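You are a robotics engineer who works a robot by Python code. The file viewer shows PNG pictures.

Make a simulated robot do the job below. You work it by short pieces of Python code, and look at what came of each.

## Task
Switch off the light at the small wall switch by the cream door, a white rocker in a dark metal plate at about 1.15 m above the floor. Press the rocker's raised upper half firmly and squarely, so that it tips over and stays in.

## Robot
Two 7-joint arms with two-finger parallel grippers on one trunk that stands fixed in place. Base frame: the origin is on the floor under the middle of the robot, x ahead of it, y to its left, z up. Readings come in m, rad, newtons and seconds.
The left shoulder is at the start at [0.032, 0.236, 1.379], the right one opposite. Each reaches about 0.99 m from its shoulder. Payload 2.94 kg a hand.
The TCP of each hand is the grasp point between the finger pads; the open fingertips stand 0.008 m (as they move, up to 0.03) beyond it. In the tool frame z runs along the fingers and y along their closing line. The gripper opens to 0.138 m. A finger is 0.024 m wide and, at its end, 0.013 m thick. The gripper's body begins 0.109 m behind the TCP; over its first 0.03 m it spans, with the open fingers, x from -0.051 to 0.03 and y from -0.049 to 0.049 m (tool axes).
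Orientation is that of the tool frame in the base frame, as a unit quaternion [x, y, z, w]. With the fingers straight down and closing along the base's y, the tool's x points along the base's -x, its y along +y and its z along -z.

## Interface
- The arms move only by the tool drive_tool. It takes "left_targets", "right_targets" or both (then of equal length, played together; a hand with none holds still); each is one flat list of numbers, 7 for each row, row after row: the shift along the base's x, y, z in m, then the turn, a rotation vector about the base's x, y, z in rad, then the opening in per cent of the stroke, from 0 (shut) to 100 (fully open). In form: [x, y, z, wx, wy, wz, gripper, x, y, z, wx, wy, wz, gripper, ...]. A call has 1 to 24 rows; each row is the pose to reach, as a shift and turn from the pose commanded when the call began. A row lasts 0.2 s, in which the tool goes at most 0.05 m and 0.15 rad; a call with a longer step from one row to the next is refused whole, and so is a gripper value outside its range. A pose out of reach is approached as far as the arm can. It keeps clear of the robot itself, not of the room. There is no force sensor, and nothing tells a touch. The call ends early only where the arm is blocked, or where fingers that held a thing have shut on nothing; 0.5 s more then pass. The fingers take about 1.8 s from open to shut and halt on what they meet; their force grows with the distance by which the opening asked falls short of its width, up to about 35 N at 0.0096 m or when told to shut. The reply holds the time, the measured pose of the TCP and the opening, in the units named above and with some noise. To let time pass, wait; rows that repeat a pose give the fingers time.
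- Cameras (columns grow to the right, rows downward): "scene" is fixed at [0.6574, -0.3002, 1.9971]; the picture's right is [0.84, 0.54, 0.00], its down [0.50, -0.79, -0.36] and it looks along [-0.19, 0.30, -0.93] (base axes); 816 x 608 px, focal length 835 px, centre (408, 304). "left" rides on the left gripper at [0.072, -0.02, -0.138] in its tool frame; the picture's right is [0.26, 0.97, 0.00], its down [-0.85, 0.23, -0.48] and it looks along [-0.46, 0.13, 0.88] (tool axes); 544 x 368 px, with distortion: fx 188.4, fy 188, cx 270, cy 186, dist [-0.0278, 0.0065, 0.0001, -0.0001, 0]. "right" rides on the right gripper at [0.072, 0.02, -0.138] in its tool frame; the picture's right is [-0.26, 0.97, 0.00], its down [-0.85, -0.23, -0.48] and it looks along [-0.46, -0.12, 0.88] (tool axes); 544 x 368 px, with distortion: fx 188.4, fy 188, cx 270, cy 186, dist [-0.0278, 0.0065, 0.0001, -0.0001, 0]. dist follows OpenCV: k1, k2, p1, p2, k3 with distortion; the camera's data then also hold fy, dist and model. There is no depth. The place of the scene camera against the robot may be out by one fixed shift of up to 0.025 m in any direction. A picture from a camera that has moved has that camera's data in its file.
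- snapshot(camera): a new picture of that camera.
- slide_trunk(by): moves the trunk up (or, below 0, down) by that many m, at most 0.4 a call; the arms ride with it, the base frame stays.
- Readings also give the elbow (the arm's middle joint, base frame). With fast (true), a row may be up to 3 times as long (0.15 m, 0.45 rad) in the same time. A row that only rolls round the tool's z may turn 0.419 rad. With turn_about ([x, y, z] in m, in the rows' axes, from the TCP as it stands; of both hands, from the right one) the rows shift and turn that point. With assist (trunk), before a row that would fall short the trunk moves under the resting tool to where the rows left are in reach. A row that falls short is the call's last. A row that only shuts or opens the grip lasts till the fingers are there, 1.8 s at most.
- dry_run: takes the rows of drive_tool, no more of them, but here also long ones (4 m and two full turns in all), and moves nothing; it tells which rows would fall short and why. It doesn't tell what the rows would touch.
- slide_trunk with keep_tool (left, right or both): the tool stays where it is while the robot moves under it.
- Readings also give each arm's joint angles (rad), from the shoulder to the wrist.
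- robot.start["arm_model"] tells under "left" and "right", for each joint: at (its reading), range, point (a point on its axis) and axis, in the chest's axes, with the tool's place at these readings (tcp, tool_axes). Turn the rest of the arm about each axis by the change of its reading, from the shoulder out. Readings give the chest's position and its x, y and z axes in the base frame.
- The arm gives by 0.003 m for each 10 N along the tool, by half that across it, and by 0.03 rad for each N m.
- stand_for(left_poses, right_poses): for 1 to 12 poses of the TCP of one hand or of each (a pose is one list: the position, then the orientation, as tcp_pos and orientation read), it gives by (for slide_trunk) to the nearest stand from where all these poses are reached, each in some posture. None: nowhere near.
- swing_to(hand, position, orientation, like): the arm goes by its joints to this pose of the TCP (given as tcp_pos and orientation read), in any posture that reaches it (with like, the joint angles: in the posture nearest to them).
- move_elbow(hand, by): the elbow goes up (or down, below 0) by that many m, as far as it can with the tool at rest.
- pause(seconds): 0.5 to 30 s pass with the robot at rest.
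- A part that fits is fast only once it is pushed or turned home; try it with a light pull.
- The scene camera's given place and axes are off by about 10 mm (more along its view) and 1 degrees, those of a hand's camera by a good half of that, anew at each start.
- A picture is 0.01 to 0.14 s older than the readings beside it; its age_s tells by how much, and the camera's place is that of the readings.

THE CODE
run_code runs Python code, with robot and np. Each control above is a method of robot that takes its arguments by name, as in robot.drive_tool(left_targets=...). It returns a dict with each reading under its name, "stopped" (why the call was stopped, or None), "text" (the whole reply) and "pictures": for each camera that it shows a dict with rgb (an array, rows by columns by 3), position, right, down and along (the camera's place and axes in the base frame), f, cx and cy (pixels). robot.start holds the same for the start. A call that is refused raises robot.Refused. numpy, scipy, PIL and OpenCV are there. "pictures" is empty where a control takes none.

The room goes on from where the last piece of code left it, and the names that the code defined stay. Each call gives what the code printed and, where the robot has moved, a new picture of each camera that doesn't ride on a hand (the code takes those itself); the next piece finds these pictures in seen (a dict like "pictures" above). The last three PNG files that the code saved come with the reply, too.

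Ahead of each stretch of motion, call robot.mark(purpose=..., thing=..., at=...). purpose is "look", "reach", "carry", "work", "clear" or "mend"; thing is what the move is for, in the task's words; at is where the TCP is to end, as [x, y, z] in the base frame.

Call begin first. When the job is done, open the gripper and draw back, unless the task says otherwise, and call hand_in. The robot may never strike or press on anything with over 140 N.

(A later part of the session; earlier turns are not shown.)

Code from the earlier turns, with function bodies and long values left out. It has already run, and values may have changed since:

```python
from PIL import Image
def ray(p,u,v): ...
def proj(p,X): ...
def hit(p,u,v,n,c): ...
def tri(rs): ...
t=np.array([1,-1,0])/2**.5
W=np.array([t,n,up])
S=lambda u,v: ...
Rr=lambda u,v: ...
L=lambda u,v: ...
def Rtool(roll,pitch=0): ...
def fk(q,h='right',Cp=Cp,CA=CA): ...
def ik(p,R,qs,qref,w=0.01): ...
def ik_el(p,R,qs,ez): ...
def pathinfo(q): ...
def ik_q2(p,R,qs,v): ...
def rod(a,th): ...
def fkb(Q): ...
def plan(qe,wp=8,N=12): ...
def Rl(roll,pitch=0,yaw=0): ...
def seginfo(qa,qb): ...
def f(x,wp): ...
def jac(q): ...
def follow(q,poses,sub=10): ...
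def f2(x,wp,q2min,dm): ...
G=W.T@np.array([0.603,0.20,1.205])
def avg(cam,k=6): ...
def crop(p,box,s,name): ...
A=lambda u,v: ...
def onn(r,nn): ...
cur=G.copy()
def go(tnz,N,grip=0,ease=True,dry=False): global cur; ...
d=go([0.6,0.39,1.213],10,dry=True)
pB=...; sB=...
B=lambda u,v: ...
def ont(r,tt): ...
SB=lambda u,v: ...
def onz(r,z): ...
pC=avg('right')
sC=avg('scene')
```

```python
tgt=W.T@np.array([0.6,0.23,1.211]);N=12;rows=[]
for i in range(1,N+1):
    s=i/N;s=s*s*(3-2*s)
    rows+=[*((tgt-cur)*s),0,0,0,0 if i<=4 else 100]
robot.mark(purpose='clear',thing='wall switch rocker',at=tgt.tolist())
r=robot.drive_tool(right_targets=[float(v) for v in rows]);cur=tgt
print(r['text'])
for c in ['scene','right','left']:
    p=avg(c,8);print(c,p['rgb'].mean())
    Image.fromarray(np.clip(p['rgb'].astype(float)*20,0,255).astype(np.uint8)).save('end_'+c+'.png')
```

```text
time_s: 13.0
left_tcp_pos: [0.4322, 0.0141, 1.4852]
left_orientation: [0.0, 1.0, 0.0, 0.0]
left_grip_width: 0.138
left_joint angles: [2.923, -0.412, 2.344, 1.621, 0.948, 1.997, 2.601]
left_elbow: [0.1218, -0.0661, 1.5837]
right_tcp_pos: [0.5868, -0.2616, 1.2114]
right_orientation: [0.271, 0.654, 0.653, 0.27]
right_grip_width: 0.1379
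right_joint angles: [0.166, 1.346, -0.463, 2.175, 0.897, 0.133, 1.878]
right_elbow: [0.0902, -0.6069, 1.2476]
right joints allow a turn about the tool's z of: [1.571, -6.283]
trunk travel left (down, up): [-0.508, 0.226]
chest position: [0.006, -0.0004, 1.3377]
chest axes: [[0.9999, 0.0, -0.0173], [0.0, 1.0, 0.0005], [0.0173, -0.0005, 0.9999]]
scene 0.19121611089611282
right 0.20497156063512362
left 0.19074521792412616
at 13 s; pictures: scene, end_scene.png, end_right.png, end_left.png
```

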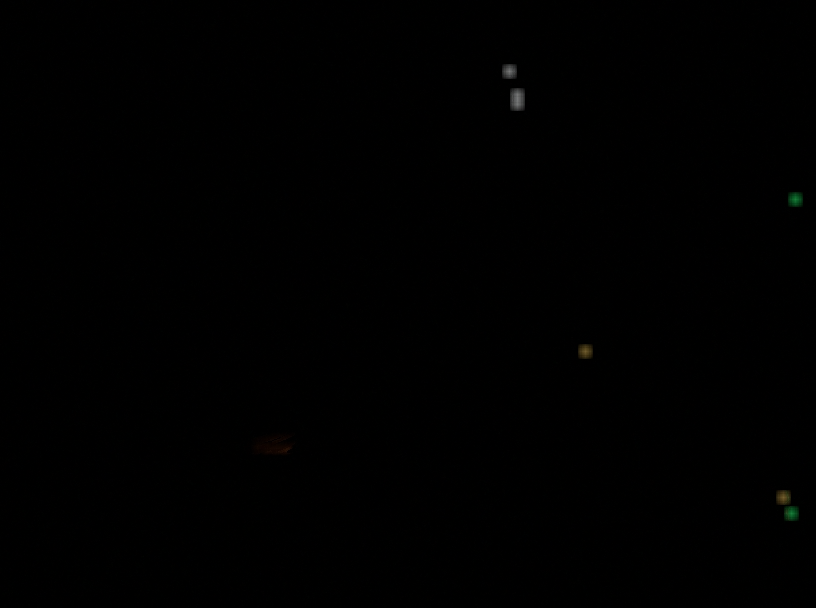

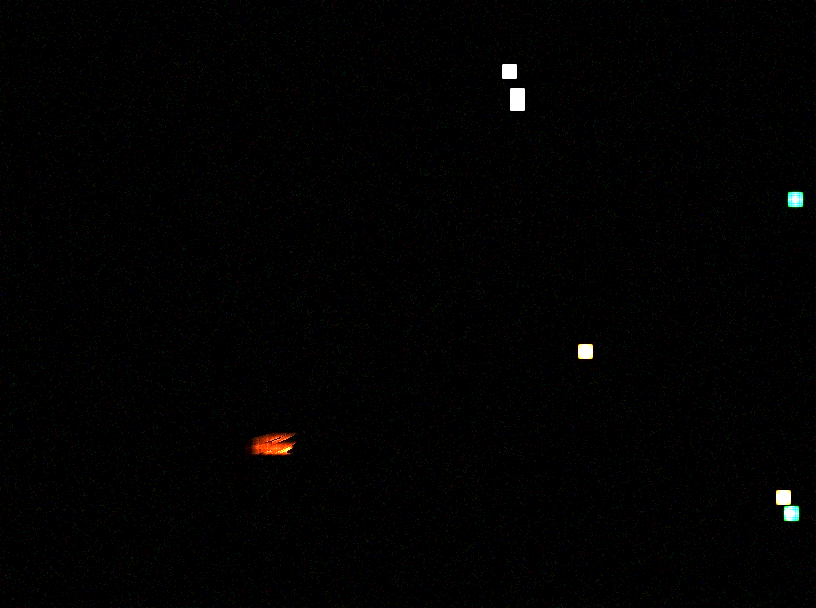

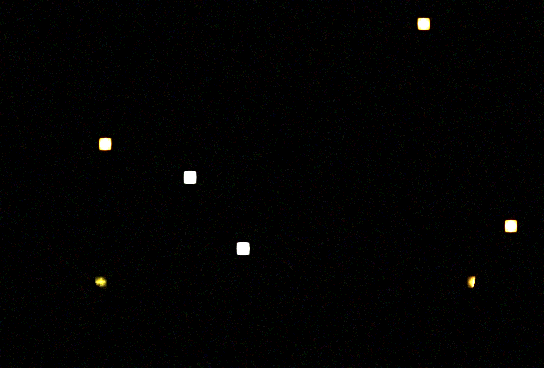

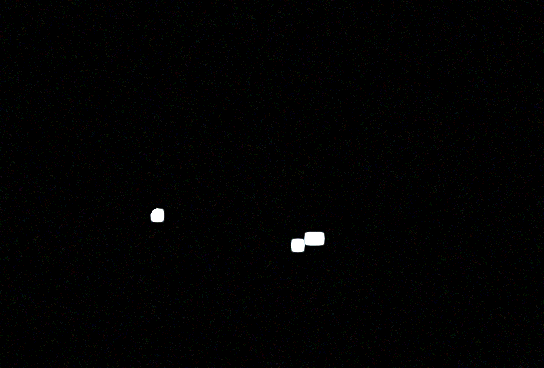

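Request:
hand_in()

```text
Handed in.
```

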